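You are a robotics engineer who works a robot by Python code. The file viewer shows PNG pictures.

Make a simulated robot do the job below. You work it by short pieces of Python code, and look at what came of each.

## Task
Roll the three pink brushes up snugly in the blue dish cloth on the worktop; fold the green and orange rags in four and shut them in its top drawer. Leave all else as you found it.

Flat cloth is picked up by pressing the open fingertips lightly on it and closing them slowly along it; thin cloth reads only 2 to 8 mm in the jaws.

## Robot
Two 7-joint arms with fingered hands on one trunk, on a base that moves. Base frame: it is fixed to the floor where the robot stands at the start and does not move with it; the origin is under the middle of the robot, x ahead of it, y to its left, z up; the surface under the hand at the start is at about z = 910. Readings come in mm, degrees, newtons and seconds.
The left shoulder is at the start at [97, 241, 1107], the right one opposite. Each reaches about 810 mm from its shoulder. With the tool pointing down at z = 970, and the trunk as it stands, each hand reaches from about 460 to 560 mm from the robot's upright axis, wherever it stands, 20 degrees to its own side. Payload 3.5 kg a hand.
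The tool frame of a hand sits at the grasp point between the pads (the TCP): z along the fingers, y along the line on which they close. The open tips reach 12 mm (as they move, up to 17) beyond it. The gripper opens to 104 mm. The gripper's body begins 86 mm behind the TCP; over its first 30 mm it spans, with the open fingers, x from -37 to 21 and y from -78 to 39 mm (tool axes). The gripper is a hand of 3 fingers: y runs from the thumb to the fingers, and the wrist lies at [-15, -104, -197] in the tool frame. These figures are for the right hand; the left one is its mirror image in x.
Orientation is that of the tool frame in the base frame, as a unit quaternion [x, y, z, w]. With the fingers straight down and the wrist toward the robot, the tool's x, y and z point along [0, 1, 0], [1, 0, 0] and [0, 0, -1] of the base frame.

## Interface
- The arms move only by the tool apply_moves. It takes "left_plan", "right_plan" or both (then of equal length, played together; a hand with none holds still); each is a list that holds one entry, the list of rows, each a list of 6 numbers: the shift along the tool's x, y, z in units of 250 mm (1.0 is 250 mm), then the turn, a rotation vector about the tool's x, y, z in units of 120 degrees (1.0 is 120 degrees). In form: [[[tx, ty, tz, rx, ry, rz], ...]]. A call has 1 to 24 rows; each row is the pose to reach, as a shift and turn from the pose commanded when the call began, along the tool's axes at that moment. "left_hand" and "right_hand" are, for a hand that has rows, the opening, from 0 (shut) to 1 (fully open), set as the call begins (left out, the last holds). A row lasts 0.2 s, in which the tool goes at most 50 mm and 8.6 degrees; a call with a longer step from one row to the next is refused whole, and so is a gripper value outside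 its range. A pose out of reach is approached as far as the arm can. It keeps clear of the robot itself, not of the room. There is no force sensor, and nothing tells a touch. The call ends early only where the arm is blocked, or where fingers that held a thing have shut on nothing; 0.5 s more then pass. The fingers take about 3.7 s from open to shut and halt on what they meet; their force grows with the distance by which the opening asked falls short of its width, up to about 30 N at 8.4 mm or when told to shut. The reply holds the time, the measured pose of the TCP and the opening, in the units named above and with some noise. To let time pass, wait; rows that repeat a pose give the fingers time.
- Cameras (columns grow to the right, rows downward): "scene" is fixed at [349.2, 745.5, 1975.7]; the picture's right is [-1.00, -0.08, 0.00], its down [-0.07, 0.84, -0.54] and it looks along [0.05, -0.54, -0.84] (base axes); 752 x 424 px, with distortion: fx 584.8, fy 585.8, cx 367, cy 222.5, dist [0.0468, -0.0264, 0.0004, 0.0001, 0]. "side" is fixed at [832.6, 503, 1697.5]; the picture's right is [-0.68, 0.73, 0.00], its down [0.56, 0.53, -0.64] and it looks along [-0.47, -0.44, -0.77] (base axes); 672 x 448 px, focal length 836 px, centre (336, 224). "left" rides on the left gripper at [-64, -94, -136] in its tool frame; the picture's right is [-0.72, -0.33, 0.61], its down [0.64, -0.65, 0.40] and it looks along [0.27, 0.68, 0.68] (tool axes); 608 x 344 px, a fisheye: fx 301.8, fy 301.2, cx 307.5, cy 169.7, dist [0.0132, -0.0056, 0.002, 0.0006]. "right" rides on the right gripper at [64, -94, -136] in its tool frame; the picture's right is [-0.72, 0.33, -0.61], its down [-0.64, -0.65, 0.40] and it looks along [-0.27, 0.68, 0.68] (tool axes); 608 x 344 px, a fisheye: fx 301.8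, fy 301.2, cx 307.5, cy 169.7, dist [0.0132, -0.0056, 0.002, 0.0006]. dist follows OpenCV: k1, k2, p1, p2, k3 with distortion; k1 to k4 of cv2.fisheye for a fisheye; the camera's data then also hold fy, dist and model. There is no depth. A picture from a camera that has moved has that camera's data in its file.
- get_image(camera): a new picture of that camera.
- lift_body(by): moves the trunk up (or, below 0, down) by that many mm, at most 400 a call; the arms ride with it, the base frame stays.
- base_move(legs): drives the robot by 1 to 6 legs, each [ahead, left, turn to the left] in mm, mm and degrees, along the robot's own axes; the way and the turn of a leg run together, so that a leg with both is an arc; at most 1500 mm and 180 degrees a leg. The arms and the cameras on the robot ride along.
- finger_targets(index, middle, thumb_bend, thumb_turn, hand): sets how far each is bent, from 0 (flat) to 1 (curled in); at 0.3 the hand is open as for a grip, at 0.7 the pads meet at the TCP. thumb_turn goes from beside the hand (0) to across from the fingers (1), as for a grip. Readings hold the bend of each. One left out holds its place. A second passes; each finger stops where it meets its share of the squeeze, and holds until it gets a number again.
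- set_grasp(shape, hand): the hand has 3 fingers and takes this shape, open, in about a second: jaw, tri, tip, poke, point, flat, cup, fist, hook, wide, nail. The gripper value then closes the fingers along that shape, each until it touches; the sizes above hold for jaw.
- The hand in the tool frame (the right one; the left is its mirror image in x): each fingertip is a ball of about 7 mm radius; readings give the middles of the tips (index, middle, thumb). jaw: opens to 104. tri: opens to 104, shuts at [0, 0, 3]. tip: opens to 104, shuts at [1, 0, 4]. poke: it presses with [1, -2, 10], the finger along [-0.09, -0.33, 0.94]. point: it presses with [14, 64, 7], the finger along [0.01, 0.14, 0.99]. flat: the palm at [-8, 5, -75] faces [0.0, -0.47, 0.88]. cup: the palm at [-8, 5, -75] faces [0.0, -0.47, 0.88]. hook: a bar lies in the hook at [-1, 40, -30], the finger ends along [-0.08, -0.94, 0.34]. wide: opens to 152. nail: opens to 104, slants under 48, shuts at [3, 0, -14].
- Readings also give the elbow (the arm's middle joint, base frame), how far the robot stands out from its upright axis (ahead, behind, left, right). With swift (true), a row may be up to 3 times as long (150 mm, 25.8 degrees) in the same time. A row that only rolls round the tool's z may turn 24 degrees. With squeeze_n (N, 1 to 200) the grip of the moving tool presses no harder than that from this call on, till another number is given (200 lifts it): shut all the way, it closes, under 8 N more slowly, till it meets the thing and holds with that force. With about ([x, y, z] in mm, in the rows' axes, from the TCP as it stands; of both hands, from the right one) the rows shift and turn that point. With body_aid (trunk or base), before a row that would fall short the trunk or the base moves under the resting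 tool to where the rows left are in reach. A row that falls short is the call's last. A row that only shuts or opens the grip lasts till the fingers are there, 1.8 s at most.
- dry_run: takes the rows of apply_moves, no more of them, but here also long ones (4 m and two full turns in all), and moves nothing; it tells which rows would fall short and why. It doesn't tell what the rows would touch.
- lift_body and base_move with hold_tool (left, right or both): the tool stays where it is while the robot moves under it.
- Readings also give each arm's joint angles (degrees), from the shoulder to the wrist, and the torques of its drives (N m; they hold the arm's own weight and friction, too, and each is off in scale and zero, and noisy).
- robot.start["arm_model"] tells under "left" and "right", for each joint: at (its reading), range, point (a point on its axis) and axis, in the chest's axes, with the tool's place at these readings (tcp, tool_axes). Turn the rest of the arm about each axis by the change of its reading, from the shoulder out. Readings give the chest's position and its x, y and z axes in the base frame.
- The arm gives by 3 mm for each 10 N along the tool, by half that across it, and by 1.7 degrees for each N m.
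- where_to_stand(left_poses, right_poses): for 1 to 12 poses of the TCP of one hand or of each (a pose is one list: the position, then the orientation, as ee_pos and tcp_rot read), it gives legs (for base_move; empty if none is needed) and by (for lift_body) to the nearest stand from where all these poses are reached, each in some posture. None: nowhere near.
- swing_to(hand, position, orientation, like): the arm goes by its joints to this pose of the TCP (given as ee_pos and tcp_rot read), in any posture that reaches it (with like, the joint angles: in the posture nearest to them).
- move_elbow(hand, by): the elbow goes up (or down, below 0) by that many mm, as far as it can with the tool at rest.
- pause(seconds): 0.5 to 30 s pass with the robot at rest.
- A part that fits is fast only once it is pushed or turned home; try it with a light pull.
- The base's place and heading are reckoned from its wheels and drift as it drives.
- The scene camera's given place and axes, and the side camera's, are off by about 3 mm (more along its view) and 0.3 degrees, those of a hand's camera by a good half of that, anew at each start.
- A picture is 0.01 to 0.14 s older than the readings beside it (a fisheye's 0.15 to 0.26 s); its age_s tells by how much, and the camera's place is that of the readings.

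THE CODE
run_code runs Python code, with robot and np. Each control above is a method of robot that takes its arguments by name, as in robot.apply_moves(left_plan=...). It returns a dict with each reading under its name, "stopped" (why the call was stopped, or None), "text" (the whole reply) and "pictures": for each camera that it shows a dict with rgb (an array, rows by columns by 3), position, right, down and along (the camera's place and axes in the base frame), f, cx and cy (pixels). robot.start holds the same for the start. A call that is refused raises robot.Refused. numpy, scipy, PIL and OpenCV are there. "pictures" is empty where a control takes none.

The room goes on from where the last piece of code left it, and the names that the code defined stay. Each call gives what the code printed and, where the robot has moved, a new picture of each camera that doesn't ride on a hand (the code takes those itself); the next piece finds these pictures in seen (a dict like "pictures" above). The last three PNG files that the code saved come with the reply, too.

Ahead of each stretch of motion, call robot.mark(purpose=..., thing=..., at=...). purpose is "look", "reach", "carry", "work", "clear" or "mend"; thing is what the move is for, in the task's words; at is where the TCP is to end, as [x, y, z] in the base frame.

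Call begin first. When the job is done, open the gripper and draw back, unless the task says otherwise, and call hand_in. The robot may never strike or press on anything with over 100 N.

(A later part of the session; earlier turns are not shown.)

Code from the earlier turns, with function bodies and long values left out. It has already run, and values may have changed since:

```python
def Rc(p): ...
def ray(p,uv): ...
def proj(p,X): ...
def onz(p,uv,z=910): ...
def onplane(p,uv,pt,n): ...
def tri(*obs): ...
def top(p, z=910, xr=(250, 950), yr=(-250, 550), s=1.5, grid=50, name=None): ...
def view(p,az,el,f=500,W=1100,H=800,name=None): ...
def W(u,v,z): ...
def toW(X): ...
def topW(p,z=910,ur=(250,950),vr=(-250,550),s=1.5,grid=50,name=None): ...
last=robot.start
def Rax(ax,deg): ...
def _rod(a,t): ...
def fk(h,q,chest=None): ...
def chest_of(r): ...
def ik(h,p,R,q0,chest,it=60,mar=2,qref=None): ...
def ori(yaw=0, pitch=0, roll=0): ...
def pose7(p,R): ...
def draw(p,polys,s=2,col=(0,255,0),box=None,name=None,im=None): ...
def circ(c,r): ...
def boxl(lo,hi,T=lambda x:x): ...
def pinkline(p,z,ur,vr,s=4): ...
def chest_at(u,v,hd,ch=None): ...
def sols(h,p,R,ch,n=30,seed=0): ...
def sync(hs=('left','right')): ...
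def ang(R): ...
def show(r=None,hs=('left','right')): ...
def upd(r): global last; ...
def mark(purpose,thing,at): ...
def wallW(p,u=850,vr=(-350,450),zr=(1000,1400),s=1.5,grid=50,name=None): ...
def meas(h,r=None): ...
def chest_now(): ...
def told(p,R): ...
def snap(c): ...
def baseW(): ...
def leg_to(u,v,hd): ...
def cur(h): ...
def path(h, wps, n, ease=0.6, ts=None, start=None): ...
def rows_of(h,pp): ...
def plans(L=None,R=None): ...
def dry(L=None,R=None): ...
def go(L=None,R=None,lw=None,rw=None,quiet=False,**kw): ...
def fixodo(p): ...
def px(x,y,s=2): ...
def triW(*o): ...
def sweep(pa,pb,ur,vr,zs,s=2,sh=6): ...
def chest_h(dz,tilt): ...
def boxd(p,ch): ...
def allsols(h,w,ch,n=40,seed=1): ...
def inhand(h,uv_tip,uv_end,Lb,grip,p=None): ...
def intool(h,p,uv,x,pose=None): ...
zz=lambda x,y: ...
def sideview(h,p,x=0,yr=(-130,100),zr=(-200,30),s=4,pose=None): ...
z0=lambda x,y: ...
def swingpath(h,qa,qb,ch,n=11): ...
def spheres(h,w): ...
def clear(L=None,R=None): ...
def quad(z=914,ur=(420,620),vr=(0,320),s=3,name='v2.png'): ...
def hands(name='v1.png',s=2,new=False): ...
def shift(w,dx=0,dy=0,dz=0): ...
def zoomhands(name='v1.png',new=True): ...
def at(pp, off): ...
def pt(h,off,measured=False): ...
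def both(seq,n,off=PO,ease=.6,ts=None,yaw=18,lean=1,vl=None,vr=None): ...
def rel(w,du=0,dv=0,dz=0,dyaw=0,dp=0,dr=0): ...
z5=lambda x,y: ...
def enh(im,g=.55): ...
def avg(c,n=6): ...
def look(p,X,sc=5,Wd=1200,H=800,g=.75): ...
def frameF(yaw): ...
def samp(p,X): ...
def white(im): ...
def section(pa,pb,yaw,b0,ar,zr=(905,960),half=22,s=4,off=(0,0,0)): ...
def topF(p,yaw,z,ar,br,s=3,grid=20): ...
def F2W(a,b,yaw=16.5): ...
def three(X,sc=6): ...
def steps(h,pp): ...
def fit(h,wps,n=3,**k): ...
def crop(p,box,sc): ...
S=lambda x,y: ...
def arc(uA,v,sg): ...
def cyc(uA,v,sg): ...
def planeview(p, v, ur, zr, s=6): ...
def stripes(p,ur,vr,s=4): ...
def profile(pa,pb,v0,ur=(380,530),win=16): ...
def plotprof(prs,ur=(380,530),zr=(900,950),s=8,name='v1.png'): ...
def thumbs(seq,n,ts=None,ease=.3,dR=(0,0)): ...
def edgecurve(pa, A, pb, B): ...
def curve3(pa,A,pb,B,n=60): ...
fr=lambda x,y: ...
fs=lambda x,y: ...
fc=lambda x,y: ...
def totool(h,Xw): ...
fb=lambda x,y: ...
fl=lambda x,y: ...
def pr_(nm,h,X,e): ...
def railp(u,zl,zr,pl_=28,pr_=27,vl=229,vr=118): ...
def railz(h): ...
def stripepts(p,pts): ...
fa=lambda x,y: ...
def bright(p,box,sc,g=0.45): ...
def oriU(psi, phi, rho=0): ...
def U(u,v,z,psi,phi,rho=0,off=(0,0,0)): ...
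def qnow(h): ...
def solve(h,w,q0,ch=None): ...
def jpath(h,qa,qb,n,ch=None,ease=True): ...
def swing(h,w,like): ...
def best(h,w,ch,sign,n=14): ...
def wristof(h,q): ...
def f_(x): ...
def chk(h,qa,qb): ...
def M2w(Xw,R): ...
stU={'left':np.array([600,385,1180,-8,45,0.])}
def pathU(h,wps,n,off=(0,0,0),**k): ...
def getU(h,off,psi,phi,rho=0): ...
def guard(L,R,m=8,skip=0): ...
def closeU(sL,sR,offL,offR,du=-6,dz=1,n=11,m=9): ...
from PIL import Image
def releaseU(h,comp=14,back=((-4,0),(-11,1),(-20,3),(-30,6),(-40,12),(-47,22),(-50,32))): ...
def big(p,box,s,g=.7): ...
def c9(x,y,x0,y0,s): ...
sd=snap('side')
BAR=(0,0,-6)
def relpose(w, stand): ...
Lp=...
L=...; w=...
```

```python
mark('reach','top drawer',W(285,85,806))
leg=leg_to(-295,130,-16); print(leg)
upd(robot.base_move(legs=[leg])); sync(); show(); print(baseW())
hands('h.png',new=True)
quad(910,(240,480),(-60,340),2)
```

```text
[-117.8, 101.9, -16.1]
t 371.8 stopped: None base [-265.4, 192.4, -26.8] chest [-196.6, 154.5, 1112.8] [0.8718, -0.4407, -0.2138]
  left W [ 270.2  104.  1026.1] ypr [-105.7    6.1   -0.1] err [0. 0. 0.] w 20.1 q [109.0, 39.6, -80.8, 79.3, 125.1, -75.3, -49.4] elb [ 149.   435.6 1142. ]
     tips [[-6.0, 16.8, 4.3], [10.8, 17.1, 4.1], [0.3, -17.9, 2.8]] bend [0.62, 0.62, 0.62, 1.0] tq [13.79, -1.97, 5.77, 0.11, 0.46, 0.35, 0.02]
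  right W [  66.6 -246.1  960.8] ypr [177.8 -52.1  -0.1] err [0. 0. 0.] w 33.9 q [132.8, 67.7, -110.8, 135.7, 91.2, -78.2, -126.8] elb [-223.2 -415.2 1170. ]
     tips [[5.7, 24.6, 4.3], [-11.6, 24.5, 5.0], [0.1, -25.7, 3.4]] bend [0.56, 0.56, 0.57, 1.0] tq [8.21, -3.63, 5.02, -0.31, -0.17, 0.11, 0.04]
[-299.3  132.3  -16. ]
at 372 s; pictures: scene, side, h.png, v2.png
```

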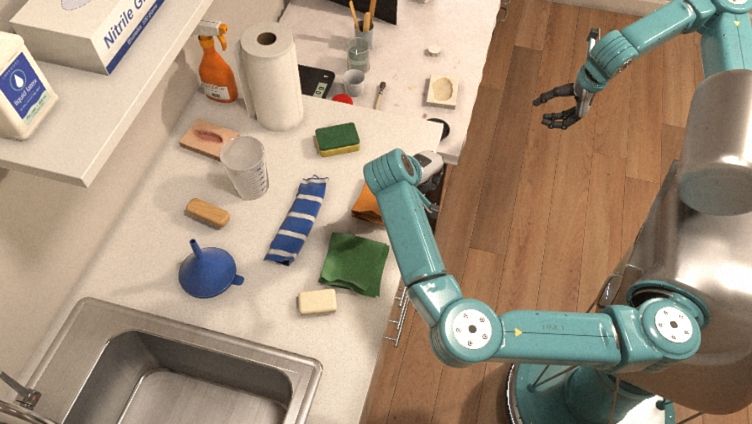

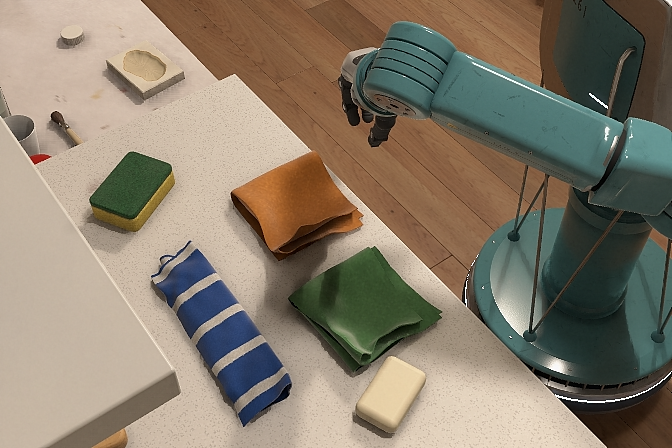

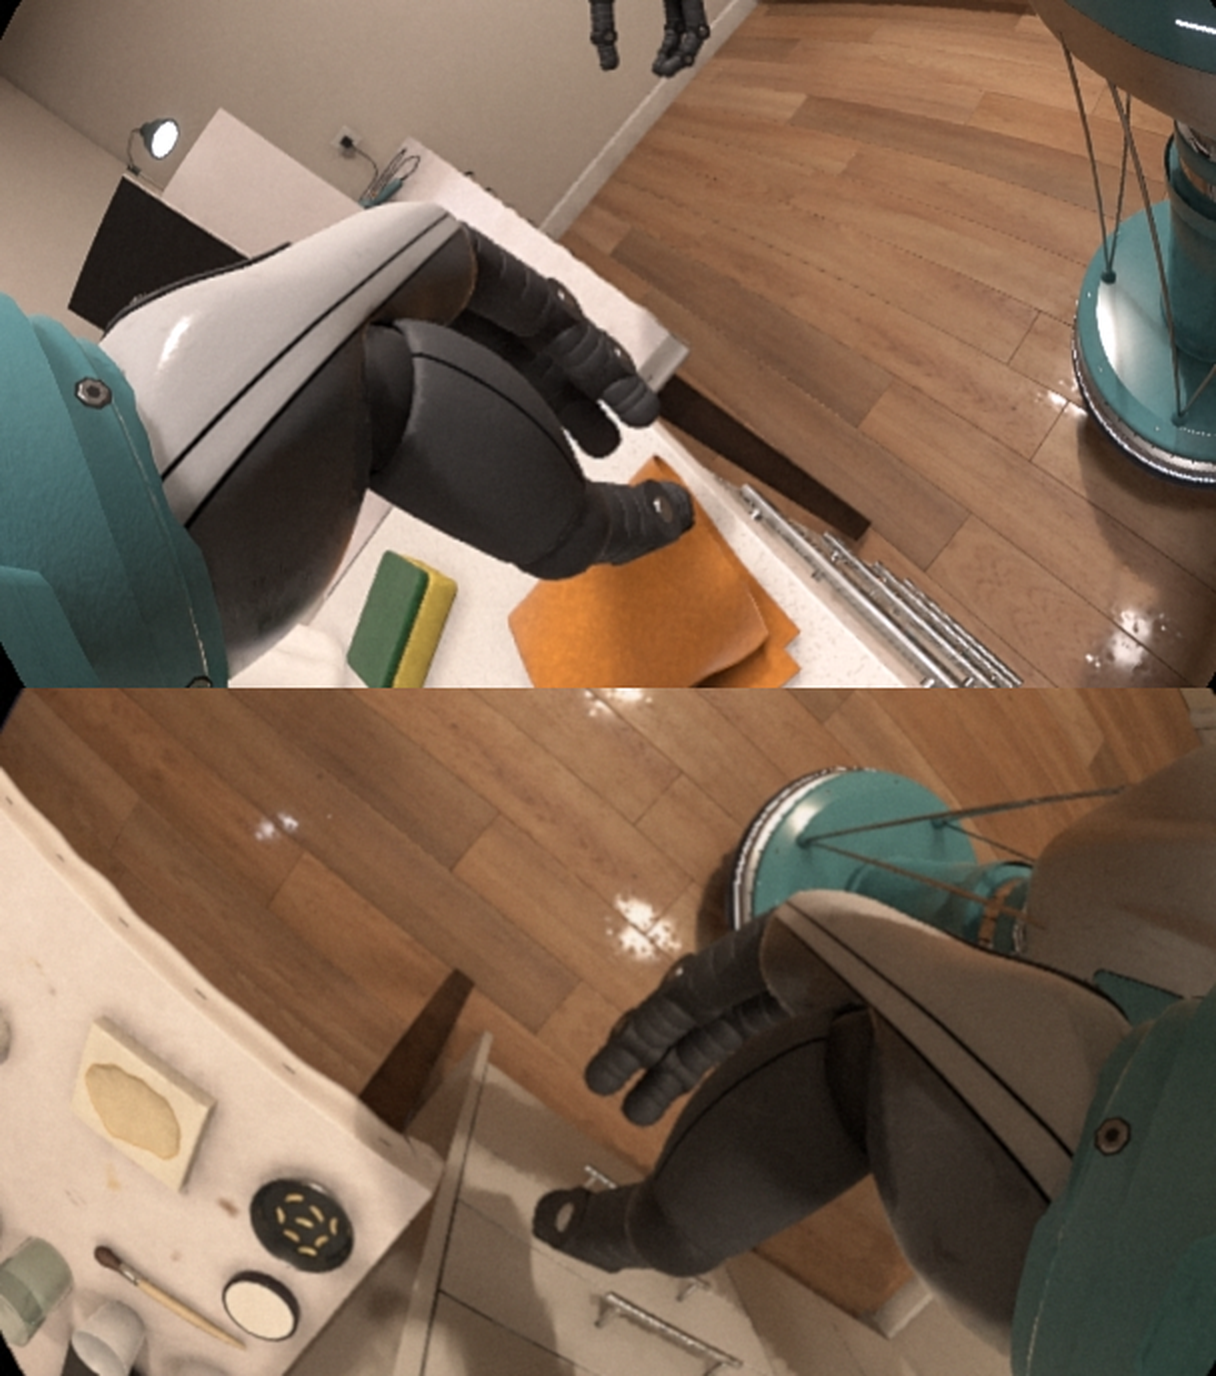

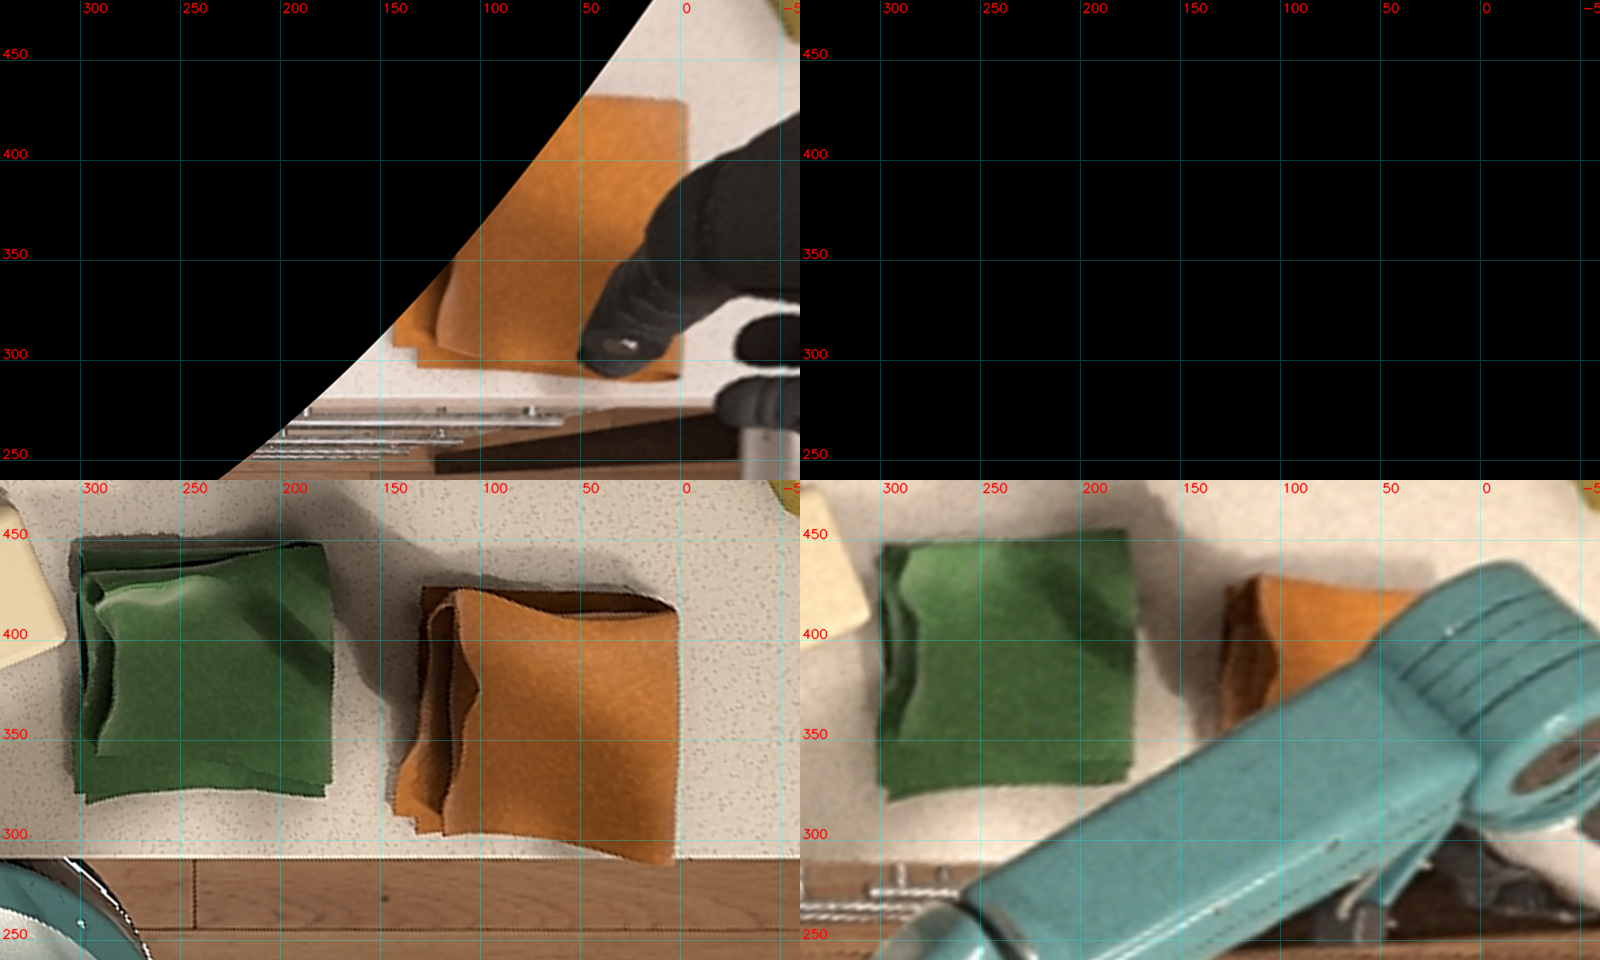

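```python
l3=avg('left',3); r3=avg('right',3)
print('top end from left',toW(onz(l3,px(744,488),806)), 'along',toW(onz(l3,px(905,648),806)))
print('2nd end',triW((l3,px(825,535)),(r3,px(607,1296-688))))
print('2nd post base',toW(onz(r3,px(601,1325-688),650)))
print('right seam',[toW(onplane(r3,px(*p_),W(314,0,0),W(1,0,0))).round() for p_ in [(441,1291-688),(422,1374-688),(486,1070-688),(560,1352-688)]])
stU['right']=getU('right',BAR,-2.2,-38); print(stU['right'],cur('left'))
pR,R=pathU('right',[(140,-40,890,0,-33,0),(232,85,834,0,-30,0)],14,off=BAR,ease=.6)
L=path('left',[(335,45,1010,-95,2,0),(357,22,985,-90,0,-1)],14,ease=.6)
print(steps('left',L),steps('right',R)); clear(L,R); t=dry(L,R)
```

```text
top end from left [283.1 -11.6 806. ] along [284.8 145.7 806. ]
2nd end (array([282.3, -10. , 663.5]), [0.2, 0.2])
2nd post base [325.1  20.9 650. ]
right seam [array([ 314., -169.,  743.]), array([ 314., -172.,  836.]), array([ 314., -173.,  222.]), array([314., -47., 738.])]
[  61.9 -245.9  964.5   -2.2  -38.     0. ] [ 270.2  104.  1026.1 -105.7    6.1   -0.1]
(np.float64(11.977781839066594), np.float64(1.6107703554155497)) (np.float64(37.48728513785549), np.float64(0.8313523018542461))
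clear {'hands': (130, 13, (0, 2))}
DRY: every row is in reach
left fingertips at the last pose, as now bent (base frame): [[350.0, -55.0, 981.0], [366.0, -58.0, 981.0], [362.0, -21.0, 982.0]]
right fingertips at the last pose, as now bent (base frame): [[243.0, 41.0, 807.0], [246.0, 57.0, 807.0], [268.0, 42.0, 852.0]]
at 372 s; pictures: scene, side
```

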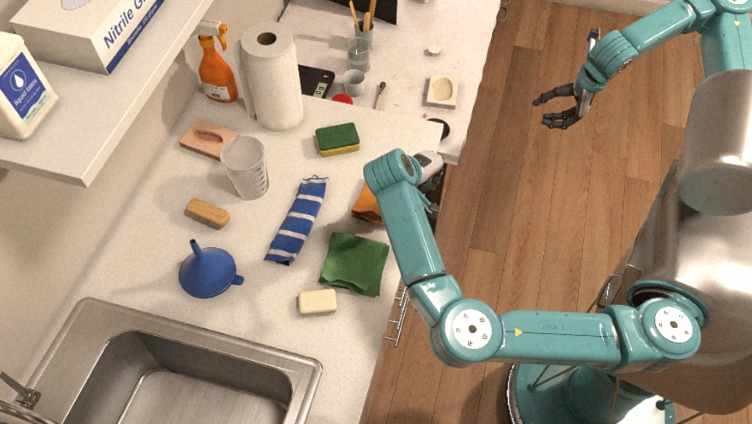

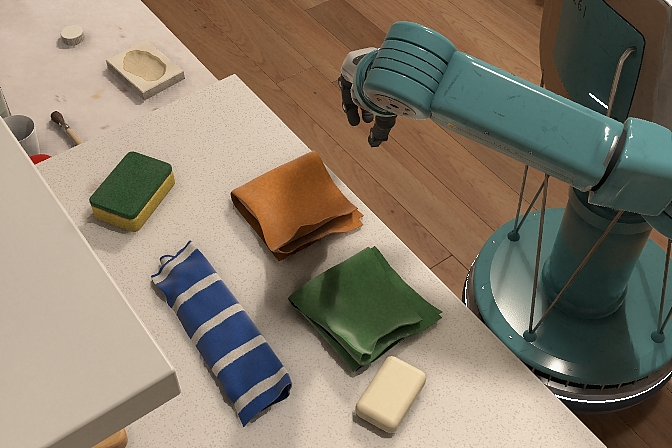

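```python
mark('reach','top drawer',W(283,88,809))
go(L,R,lw=36,rw=38); stU['right']=pR[-1]
r4=avg('right',3); l4=avg('left',3)
hands('h.png',new=True)
quad(910,(240,480),(-60,340),2)
```

```text
t 375.5 stopped: None base [-265.6, 192.9, -26.8] chest [-197.0, 154.9, 1113.7] [0.8718, -0.4411, -0.2131]
  left W [356.3  22.  985. ] ypr [-90.2  -0.2  -1.1] err [-0.7 -0.  -0. ] w 34.5 q [108.0, 14.7, -85.0, 43.2, 116.3, -73.3, -47.2] elb [ 161.6  305.7 1142. ]
     tips [[-6.3, 25.2, 4.1], [11.7, 25.6, 3.8], [-0.2, -26.2, 3.3]] bend [0.56, 0.56, 0.56, 1.0] tq [16.85, -1.01, 4.55, 0.64, 0.42, 0.27, 0.03]
  right W [237.1  84.7 831.1] ypr [179.9 -59.9   0. ] err [-0.1 -0.3  0.1] w 35.7 q [100.1, -5.6, -104.6, 86.6, 65.0, -71.5, -96.6] elb [  31.4 -148.7 1091. ]
     tips [[6.2, 26.3, 3.9], [-10.6, 26.6, 3.1], [0.1, -25.7, 3.4]] bend [0.55, 0.55, 0.57, 1.0] tq [13.57, 0.71, 5.79, 1.02, -0.25, 0.01, 0.03]
at 376 s; pictures: scene, side, h.png, v2.png
```

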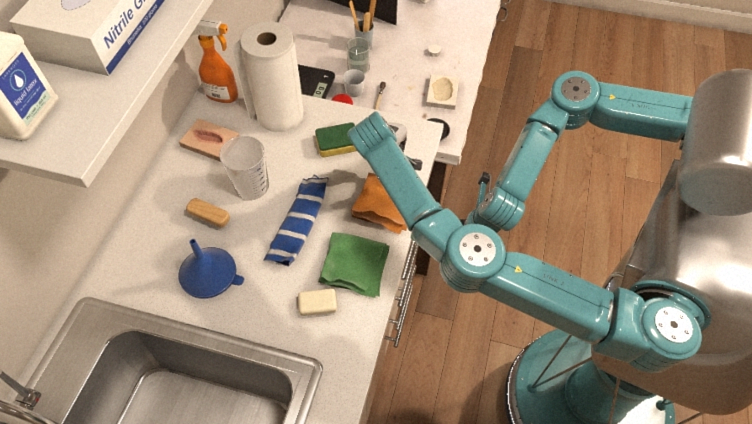

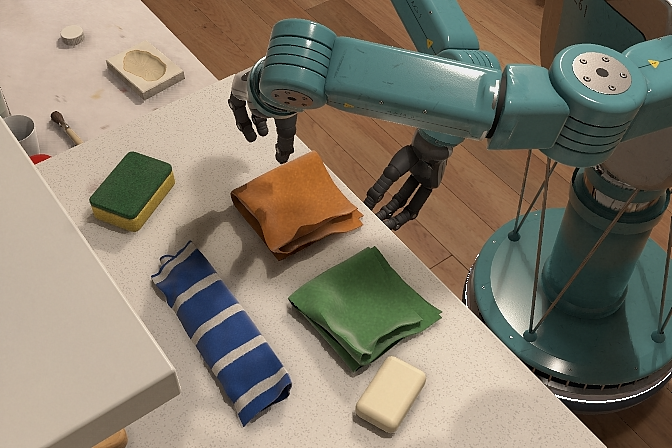

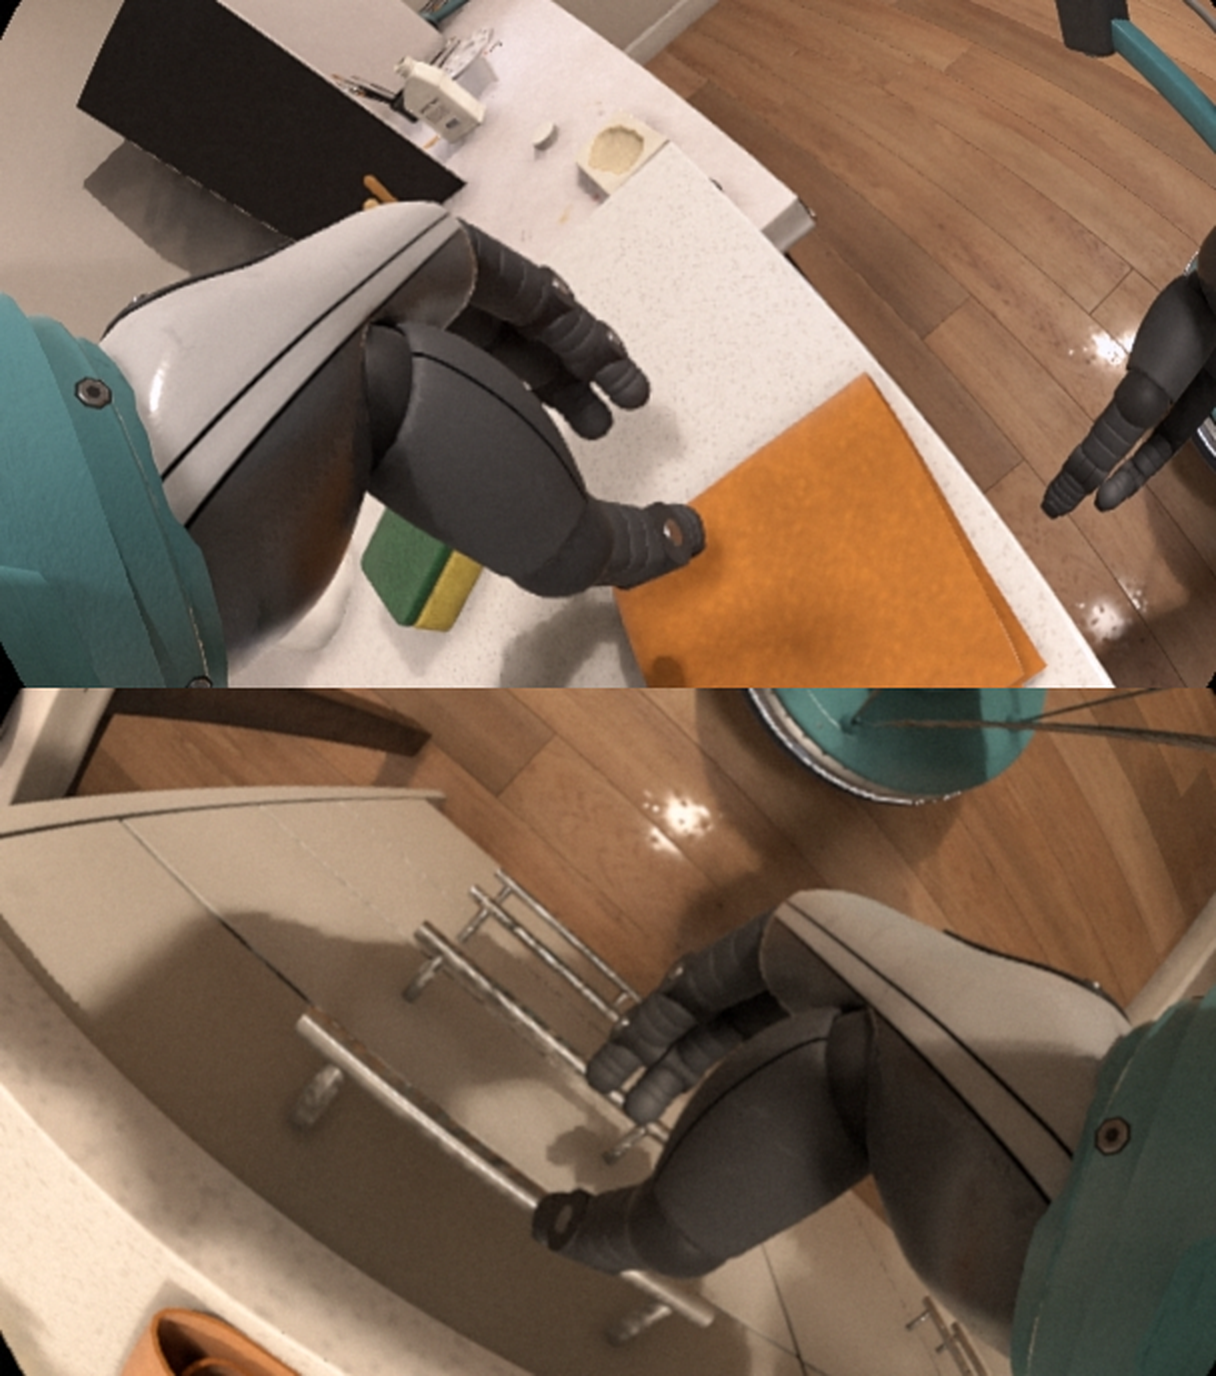

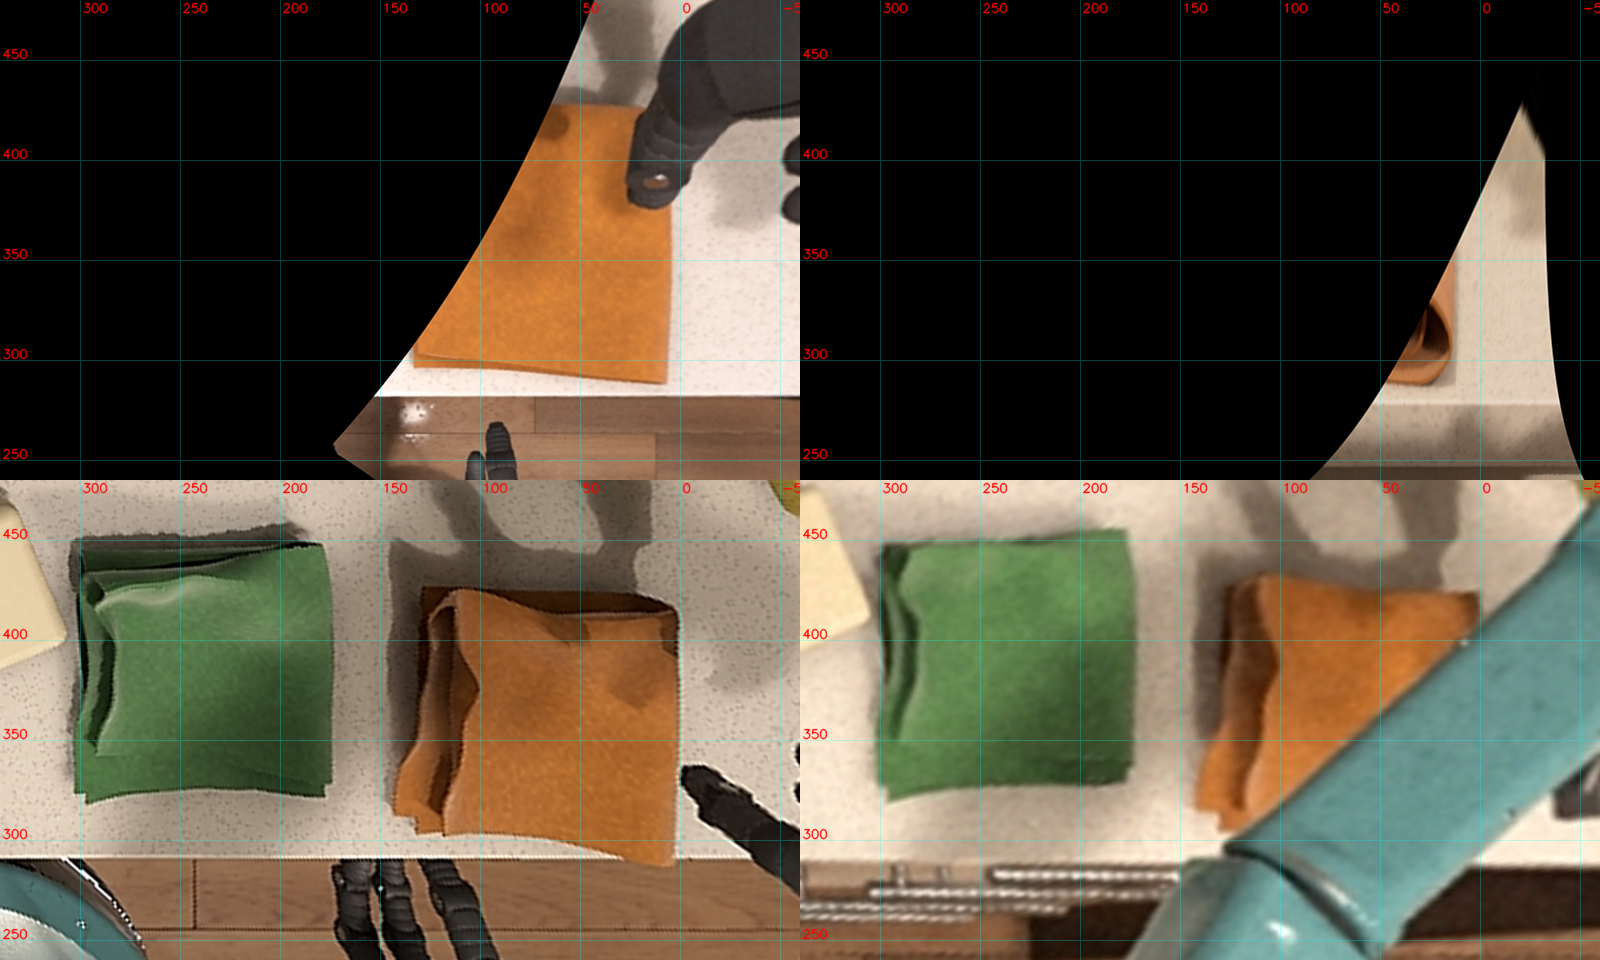

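```python
print('right end',triW((l3,px(744,488)),(r4,px(305,1017-688))))
print('2nd right end',triW((r3,px(607,1296-688)),(r4,px(423,928-688))))
print('2nd post base',triW((r3,px(601,1325-688)),(r4,px(411,996-688))))
for zz in (804,808,812):
    print(zz,[toW(onz(r4,px(*p_),zz)).round(1) for p_ in [(305,1017-688),(711,1316-688),(302,1118-688),(619,1336-688)]])
print('worktop edge top',toW(onz(r4,px(0,1045-688),910)),toW(onz(r4,px(330,1350-688),910)),'under',toW(onplane(r4,px(250,1200-688),W(279,0,0),W(1,0,0))))
print(toW(r4['position']))
```

```text
right end (array([281.3,  -7.9, 808.3]), [2.2, 2.2])
2nd right end (array([283.8,  -6.3, 658.1]), [1.7, 1.7])
2nd post base (array([317.9,  13.6, 660.3]), [0.4, 0.4])
804 [array([282. ,  -7.2, 804. ]), array([281.2, 194.1, 804. ]), array([317.2,  12.8, 804. ]), array([316.8, 173.3, 804. ])]
808 [array([279.4,  -6.5, 808. ]), array([278.7, 190.2, 808. ]), array([313.8,  12.9, 808. ]), array([313.4, 169.8, 808. ])]
812 [array([276.8,  -5.9, 812. ]), array([276.1, 186.3, 812. ]), array([310.4,  13.1, 812. ]), array([310. , 166.3, 812. ])]
worktop edge top [268.5 -42.  910. ] [273.3  47.3 910. ] under [279.   17.2 884.3]
[166.9  20.6 980.5]
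at 376 s; pictures: none, as the robot has not moved
```

```python
def room(h,w,edge=279,front=314):
    c,rr=spheres(h,w)
    d1=np.hypot(np.maximum(edge-c[:,0],0),np.maximum(np.maximum(882-c[:,2],c[:,2]-910),0))-rr
    d2=np.where(c[:,2]<882,front-c[:,0]-rr,99)
    return d1.round(),d2.round()
for ph in (-30,-26):
    print(ph,*room('right',U(281.5,93,806.5,0,ph,off=BAR)))
sd=snap('side')
print(triW((sd,px(2*409,2*152)),(l4,px(1150,300))) )
Image.fromarray(np.hstack([big(sd,(350,100,470,240),6),big(l4,(488,130,608,270),6)])).save('a.png')
```

```text
-30 [56. 70. 83. 49. 41. 66. 16.  5. 87. 84. 41. 76.] [99. 99. 99. 99. 99. 91. 99. 33. 77. 44. 12. 20.]
-26 [62. 76. 89. 56. 47. 71. 22.  8. 90. 86. 40. 77.] [99. 99. 99. 99. 99. 94. 99. 37. 76. 42. 14. 19.]
(array([168.9,  55.8, 876.4]), [3.0, 3.0])
at 376 s; pictures: a.png
```

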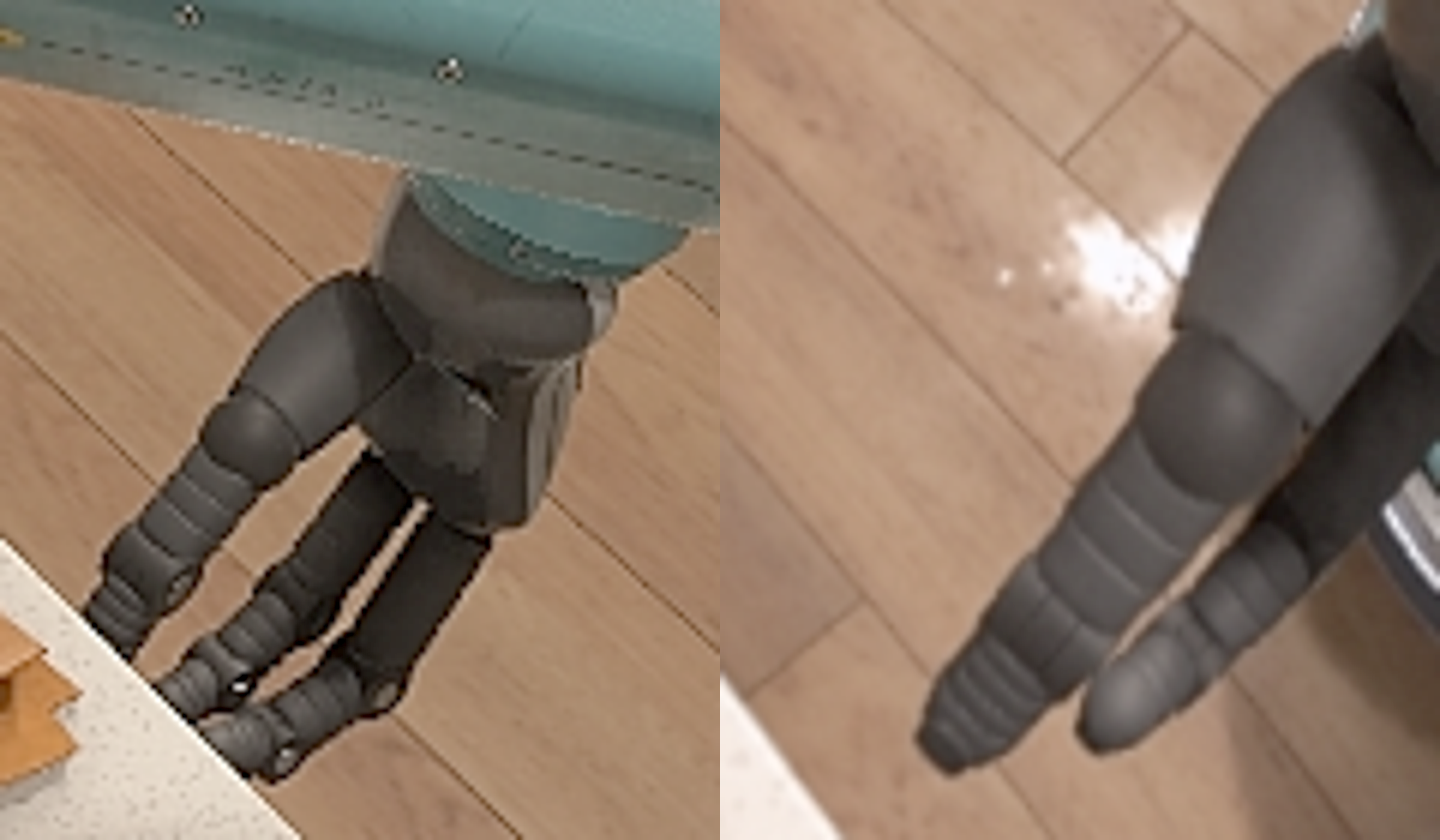

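```python
p0,R0=meas('right')
X,e=triW((sd,c9(255,435,350,100,6)),(l4,c9(495,420,488,130,6))); o=R0.T@(W(*X)-p0); print(X,e,o.round(1))
X2,e=triW((sd,c9(325,335,350,100,6)),(l4,c9(590,220,488,130,6))); o2=R0.T@(W(*X2)-p0); print(X2,e,o2.round(1))
for ph in (-30,-25):
    w=U(281.5,93,806.5,0,ph,off=BAR); print(ph,shift(w,*o)[:3].round(),shift(w,*o2)[:3].round())
pR,R=pathU('right',[(262,92,815.5,0,-25,0),(281.5,93,806.5,0,-25,0)],6,off=BAR,ease=.7)
pull=np.array([U(u,93,806.5,0,ph,off=BAR) for u,ph in [(230,-27),(170,-31),(110,-35),(58,-38)]])
clear(None,np.vstack([R,pull])); t=dry(None,np.vstack([R,pull]))
```

```text
[213.5  82.1 889.3] [2.3, 2.3] [  2.7 -38.5 -49.6]
[190.5  76.  902.1] [1.9, 1.9] [  8.7 -38.1 -75.9]
-30 [263.  90. 862.] [240.  84. 874.]
-25 [258.  90. 860.] [234.  84. 871.]
clear {'r-top': (14, 5, 7), 'hands': (126, 5, (0, 2))}
DRY: every row is in reach
right fingertips at the last pose, as now bent (base frame): [[69.0, 82.0, 780.0], [72.0, 99.0, 780.0], [101.0, 82.0, 821.0]]
at 376 s; pictures: scene, side
```

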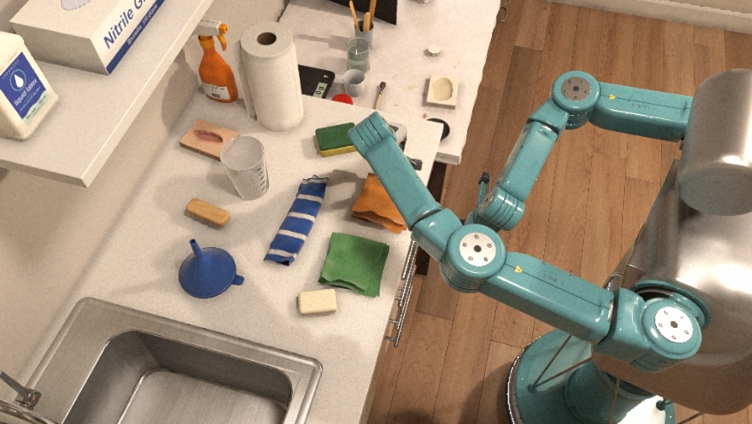

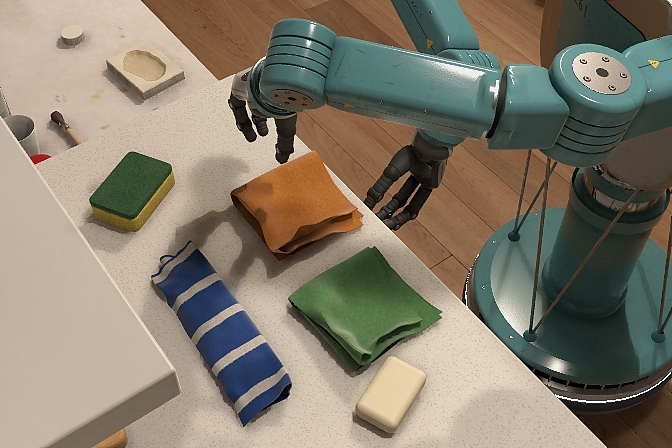

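```python
pR,R=pathU('right',[(261,92,817,0,-28,0),(281.5,93,806.5,0,-28,0)],6,off=BAR,ease=.7)
mark('reach','top drawer',W(*R[-1][:3]))
go(None,R,rw=30); stU['right']=pR[-1]
ra=snap('right')
go(None,np.array([cur('right')]),rw=0,squeeze_n=200)
rb=snap('right')
Image.fromarray(np.vstack([ra['rgb'],rb['rgb']])).resize((1216,1376),Image.LANCZOS).save('h.png')
```

```text
t 377.2 stopped: None base [-265.6, 192.9, -26.8] chest [-196.7, 154.7, 1112.8] [0.8716, -0.441, -0.2141]
  right W [286.4  92.7 803.8] ypr [179.8 -61.9  -0.1] err [-0.4 -0.3  0.1] w 29.1 q [86.6, -9.6, -94.1, 70.0, 52.4, -73.6, -110.3] elb [  22.4 -123.  1027. ]
     tips [[6.5, 22.0, 4.5], [-10.5, 21.3, 4.5], [0.6, -22.9, 2.8]] bend [0.59, 0.58, 0.58, 1.0] tq [13.89, -1.51, 5.07, 2.27, -0.36, 0.1, 0.06]
t 378.8 stopped: None base [-265.5, 192.9, -26.8] chest [-195.6, 154.6, 1112.7] [0.8715, -0.4409, -0.215]
  right W [289.9  92.5 802.8] ypr [179.6 -62.1  -0.3] err [ 3.1 -0.5 -0.9] w 4.5 q [86.6, -9.8, -94.1, 69.2, 52.4, -73.2, -110.6] elb [  22.3 -122.  1027. ]
     tips [[7.1, 7.3, 2.7], [-11.2, 7.2, 3.6], [0.1, -7.0, 0.6]] bend [0.7, 0.7, 0.68, 1.0] tq [12.35, -3.25, 5.17, 3.12, 0.48, -0.66, 0.07]
at 379 s; pictures: scene, side, h.png
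```

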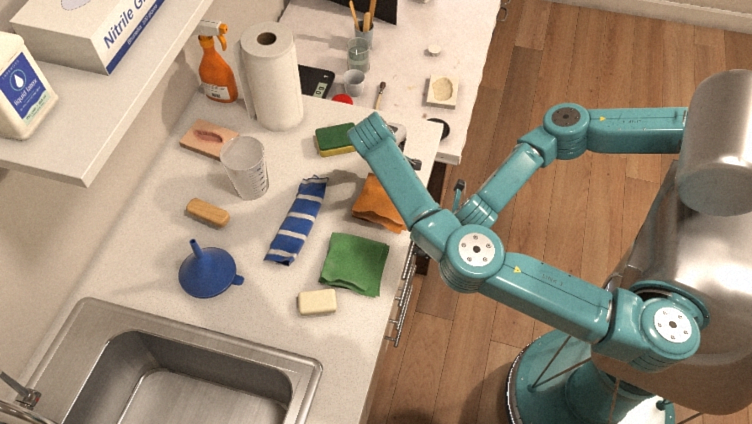

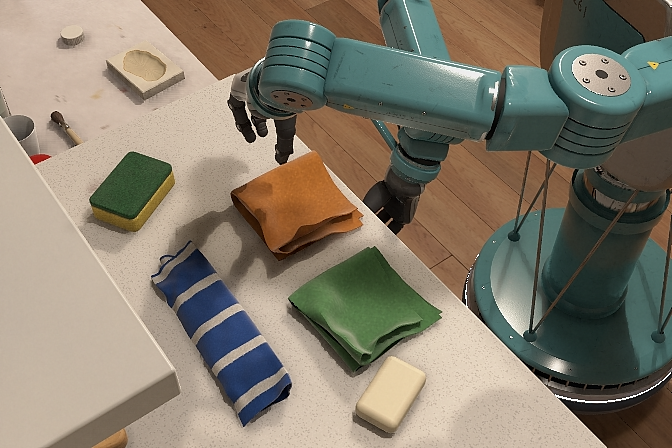

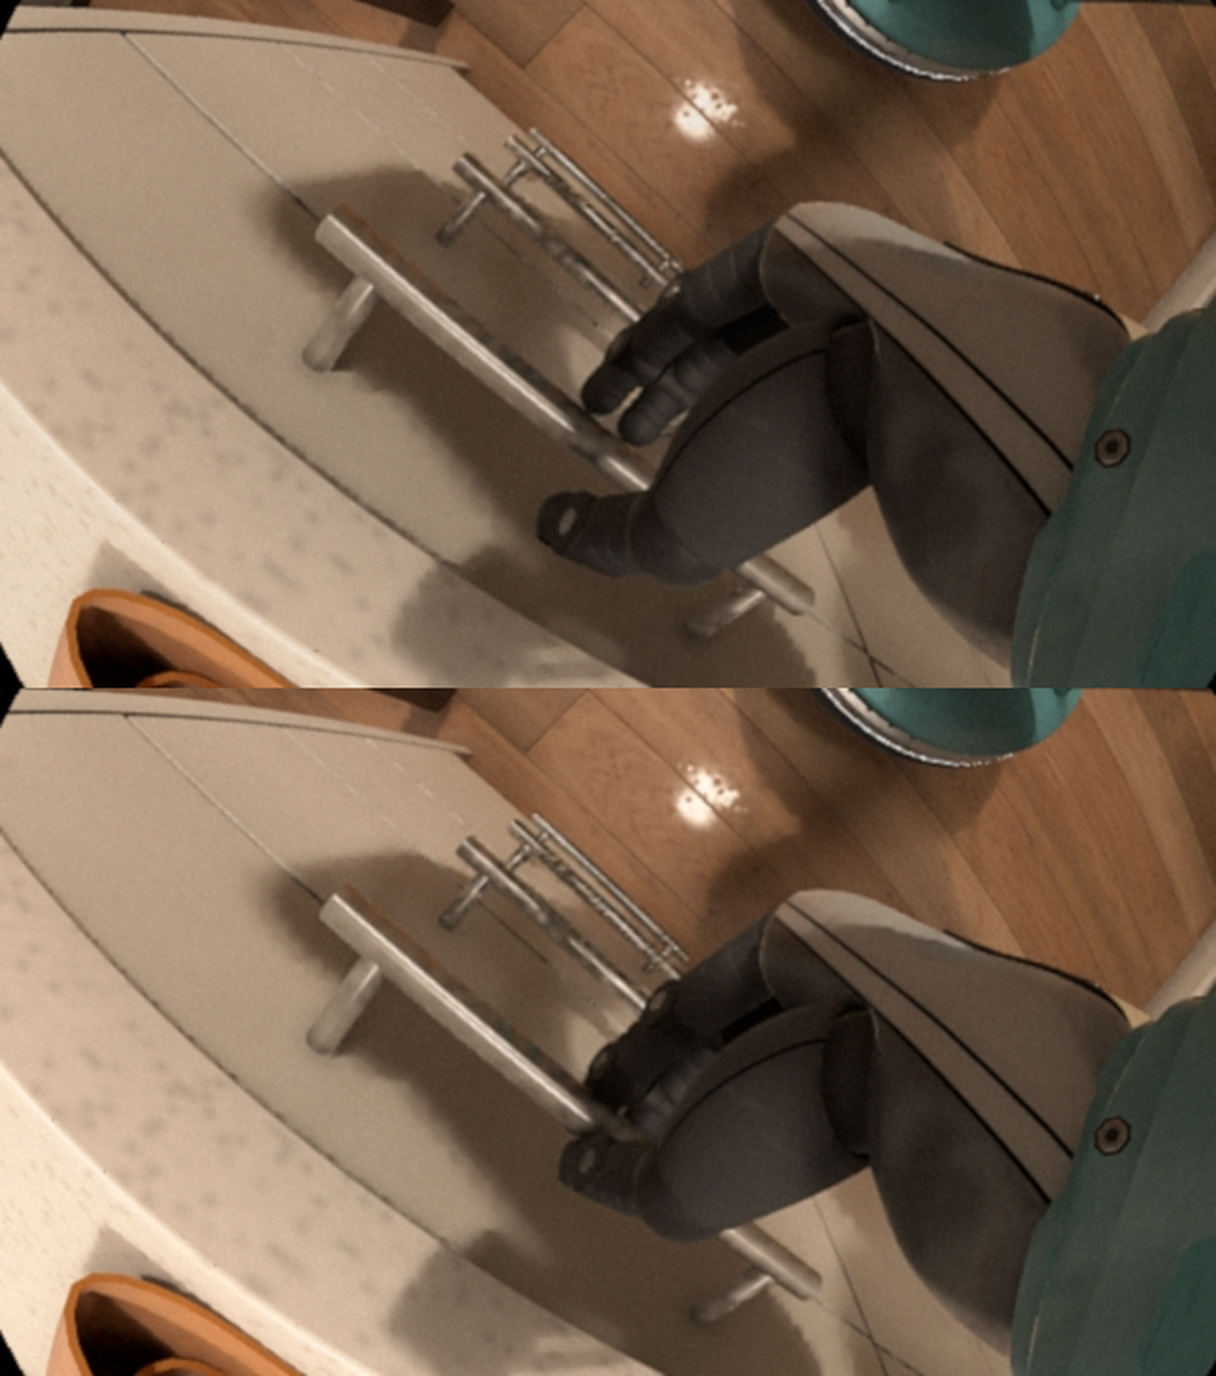

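```python
mark('work','top drawer',W(65,93,803))
pR,R=pathU('right',[(261,93,806.5,0,-28.5,0)],4,off=BAR,ease=0.2)
go(None,R); stU['right']=pR[-1]
p,_=meas('right'); lag=toW(p)[0]-cur('right')[0]; print('lag',lag)
if lag<8 and np.linalg.norm(np.array(last['right_opening'] if 'right_opening' in last else 0))<20:
    pR,R=pathU('right',[(58,93,806.5,0,-38,0)],13,off=BAR,ease=0.5)
    go(None,R); stU['right']=pR[-1]
sc=snap('scene'); sd=snap('side')
Image.fromarray(sc['rgb']).resize((1504,848),Image.LANCZOS).save('a.png')
Image.fromarray(sd['rgb']).resize((1344,896),Image.LANCZOS).save('b.png')
hands('h.png',new=True)
```

```text
t 380.8 stopped: None base [-265.6, 192.9, -26.8] chest [-196.5, 154.5, 1113.4] [0.8716, -0.441, -0.2139]
  right W [266.8  92.1 803.1] ypr [179.4 -61.7  -0.4] err [ 0.5 -0.9 -0.5] w 0.0 q [85.0, -7.6, -93.0, 76.1, 49.8, -77.0, -107.2] elb [  19.4 -133.7 1020. ]
     tips [[6.8, 7.0, 4.2], [-10.7, 1.2, 1.2], [-0.1, 0.8, -1.1]] bend [0.7, 0.72, 0.71, 1.0] tq [16.0, -4.18, 7.23, 2.9, -1.0, 0.6, -0.18]
lag 0.5244343512494538
t 383.9 stopped: None base [-265.6, 192.9, -26.8] chest [-196.3, 154.5, 1113.4] [0.8716, -0.441, -0.2141]
  right W [ 65.7  91.7 801.3] ypr [179.9 -52.5  -0.2] err [ 3.  -1.3 -1.5] w 0.0 q [79.7, -1.2, -96.1, 116.4, 51.9, -98.0, -80.1] elb [   4.8 -164.   990. ]
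     tips [[6.9, 7.2, 4.2], [-11.2, 0.1, 1.7], [0.7, 0.9, -1.2]] bend [0.69, 0.72, 0.73, 1.0] tq [11.15, -5.06, 7.73, 4.68, -0.26, 0.15, -0.13]
at 384 s; pictures: scene, side, a.png, b.png, h.png
```

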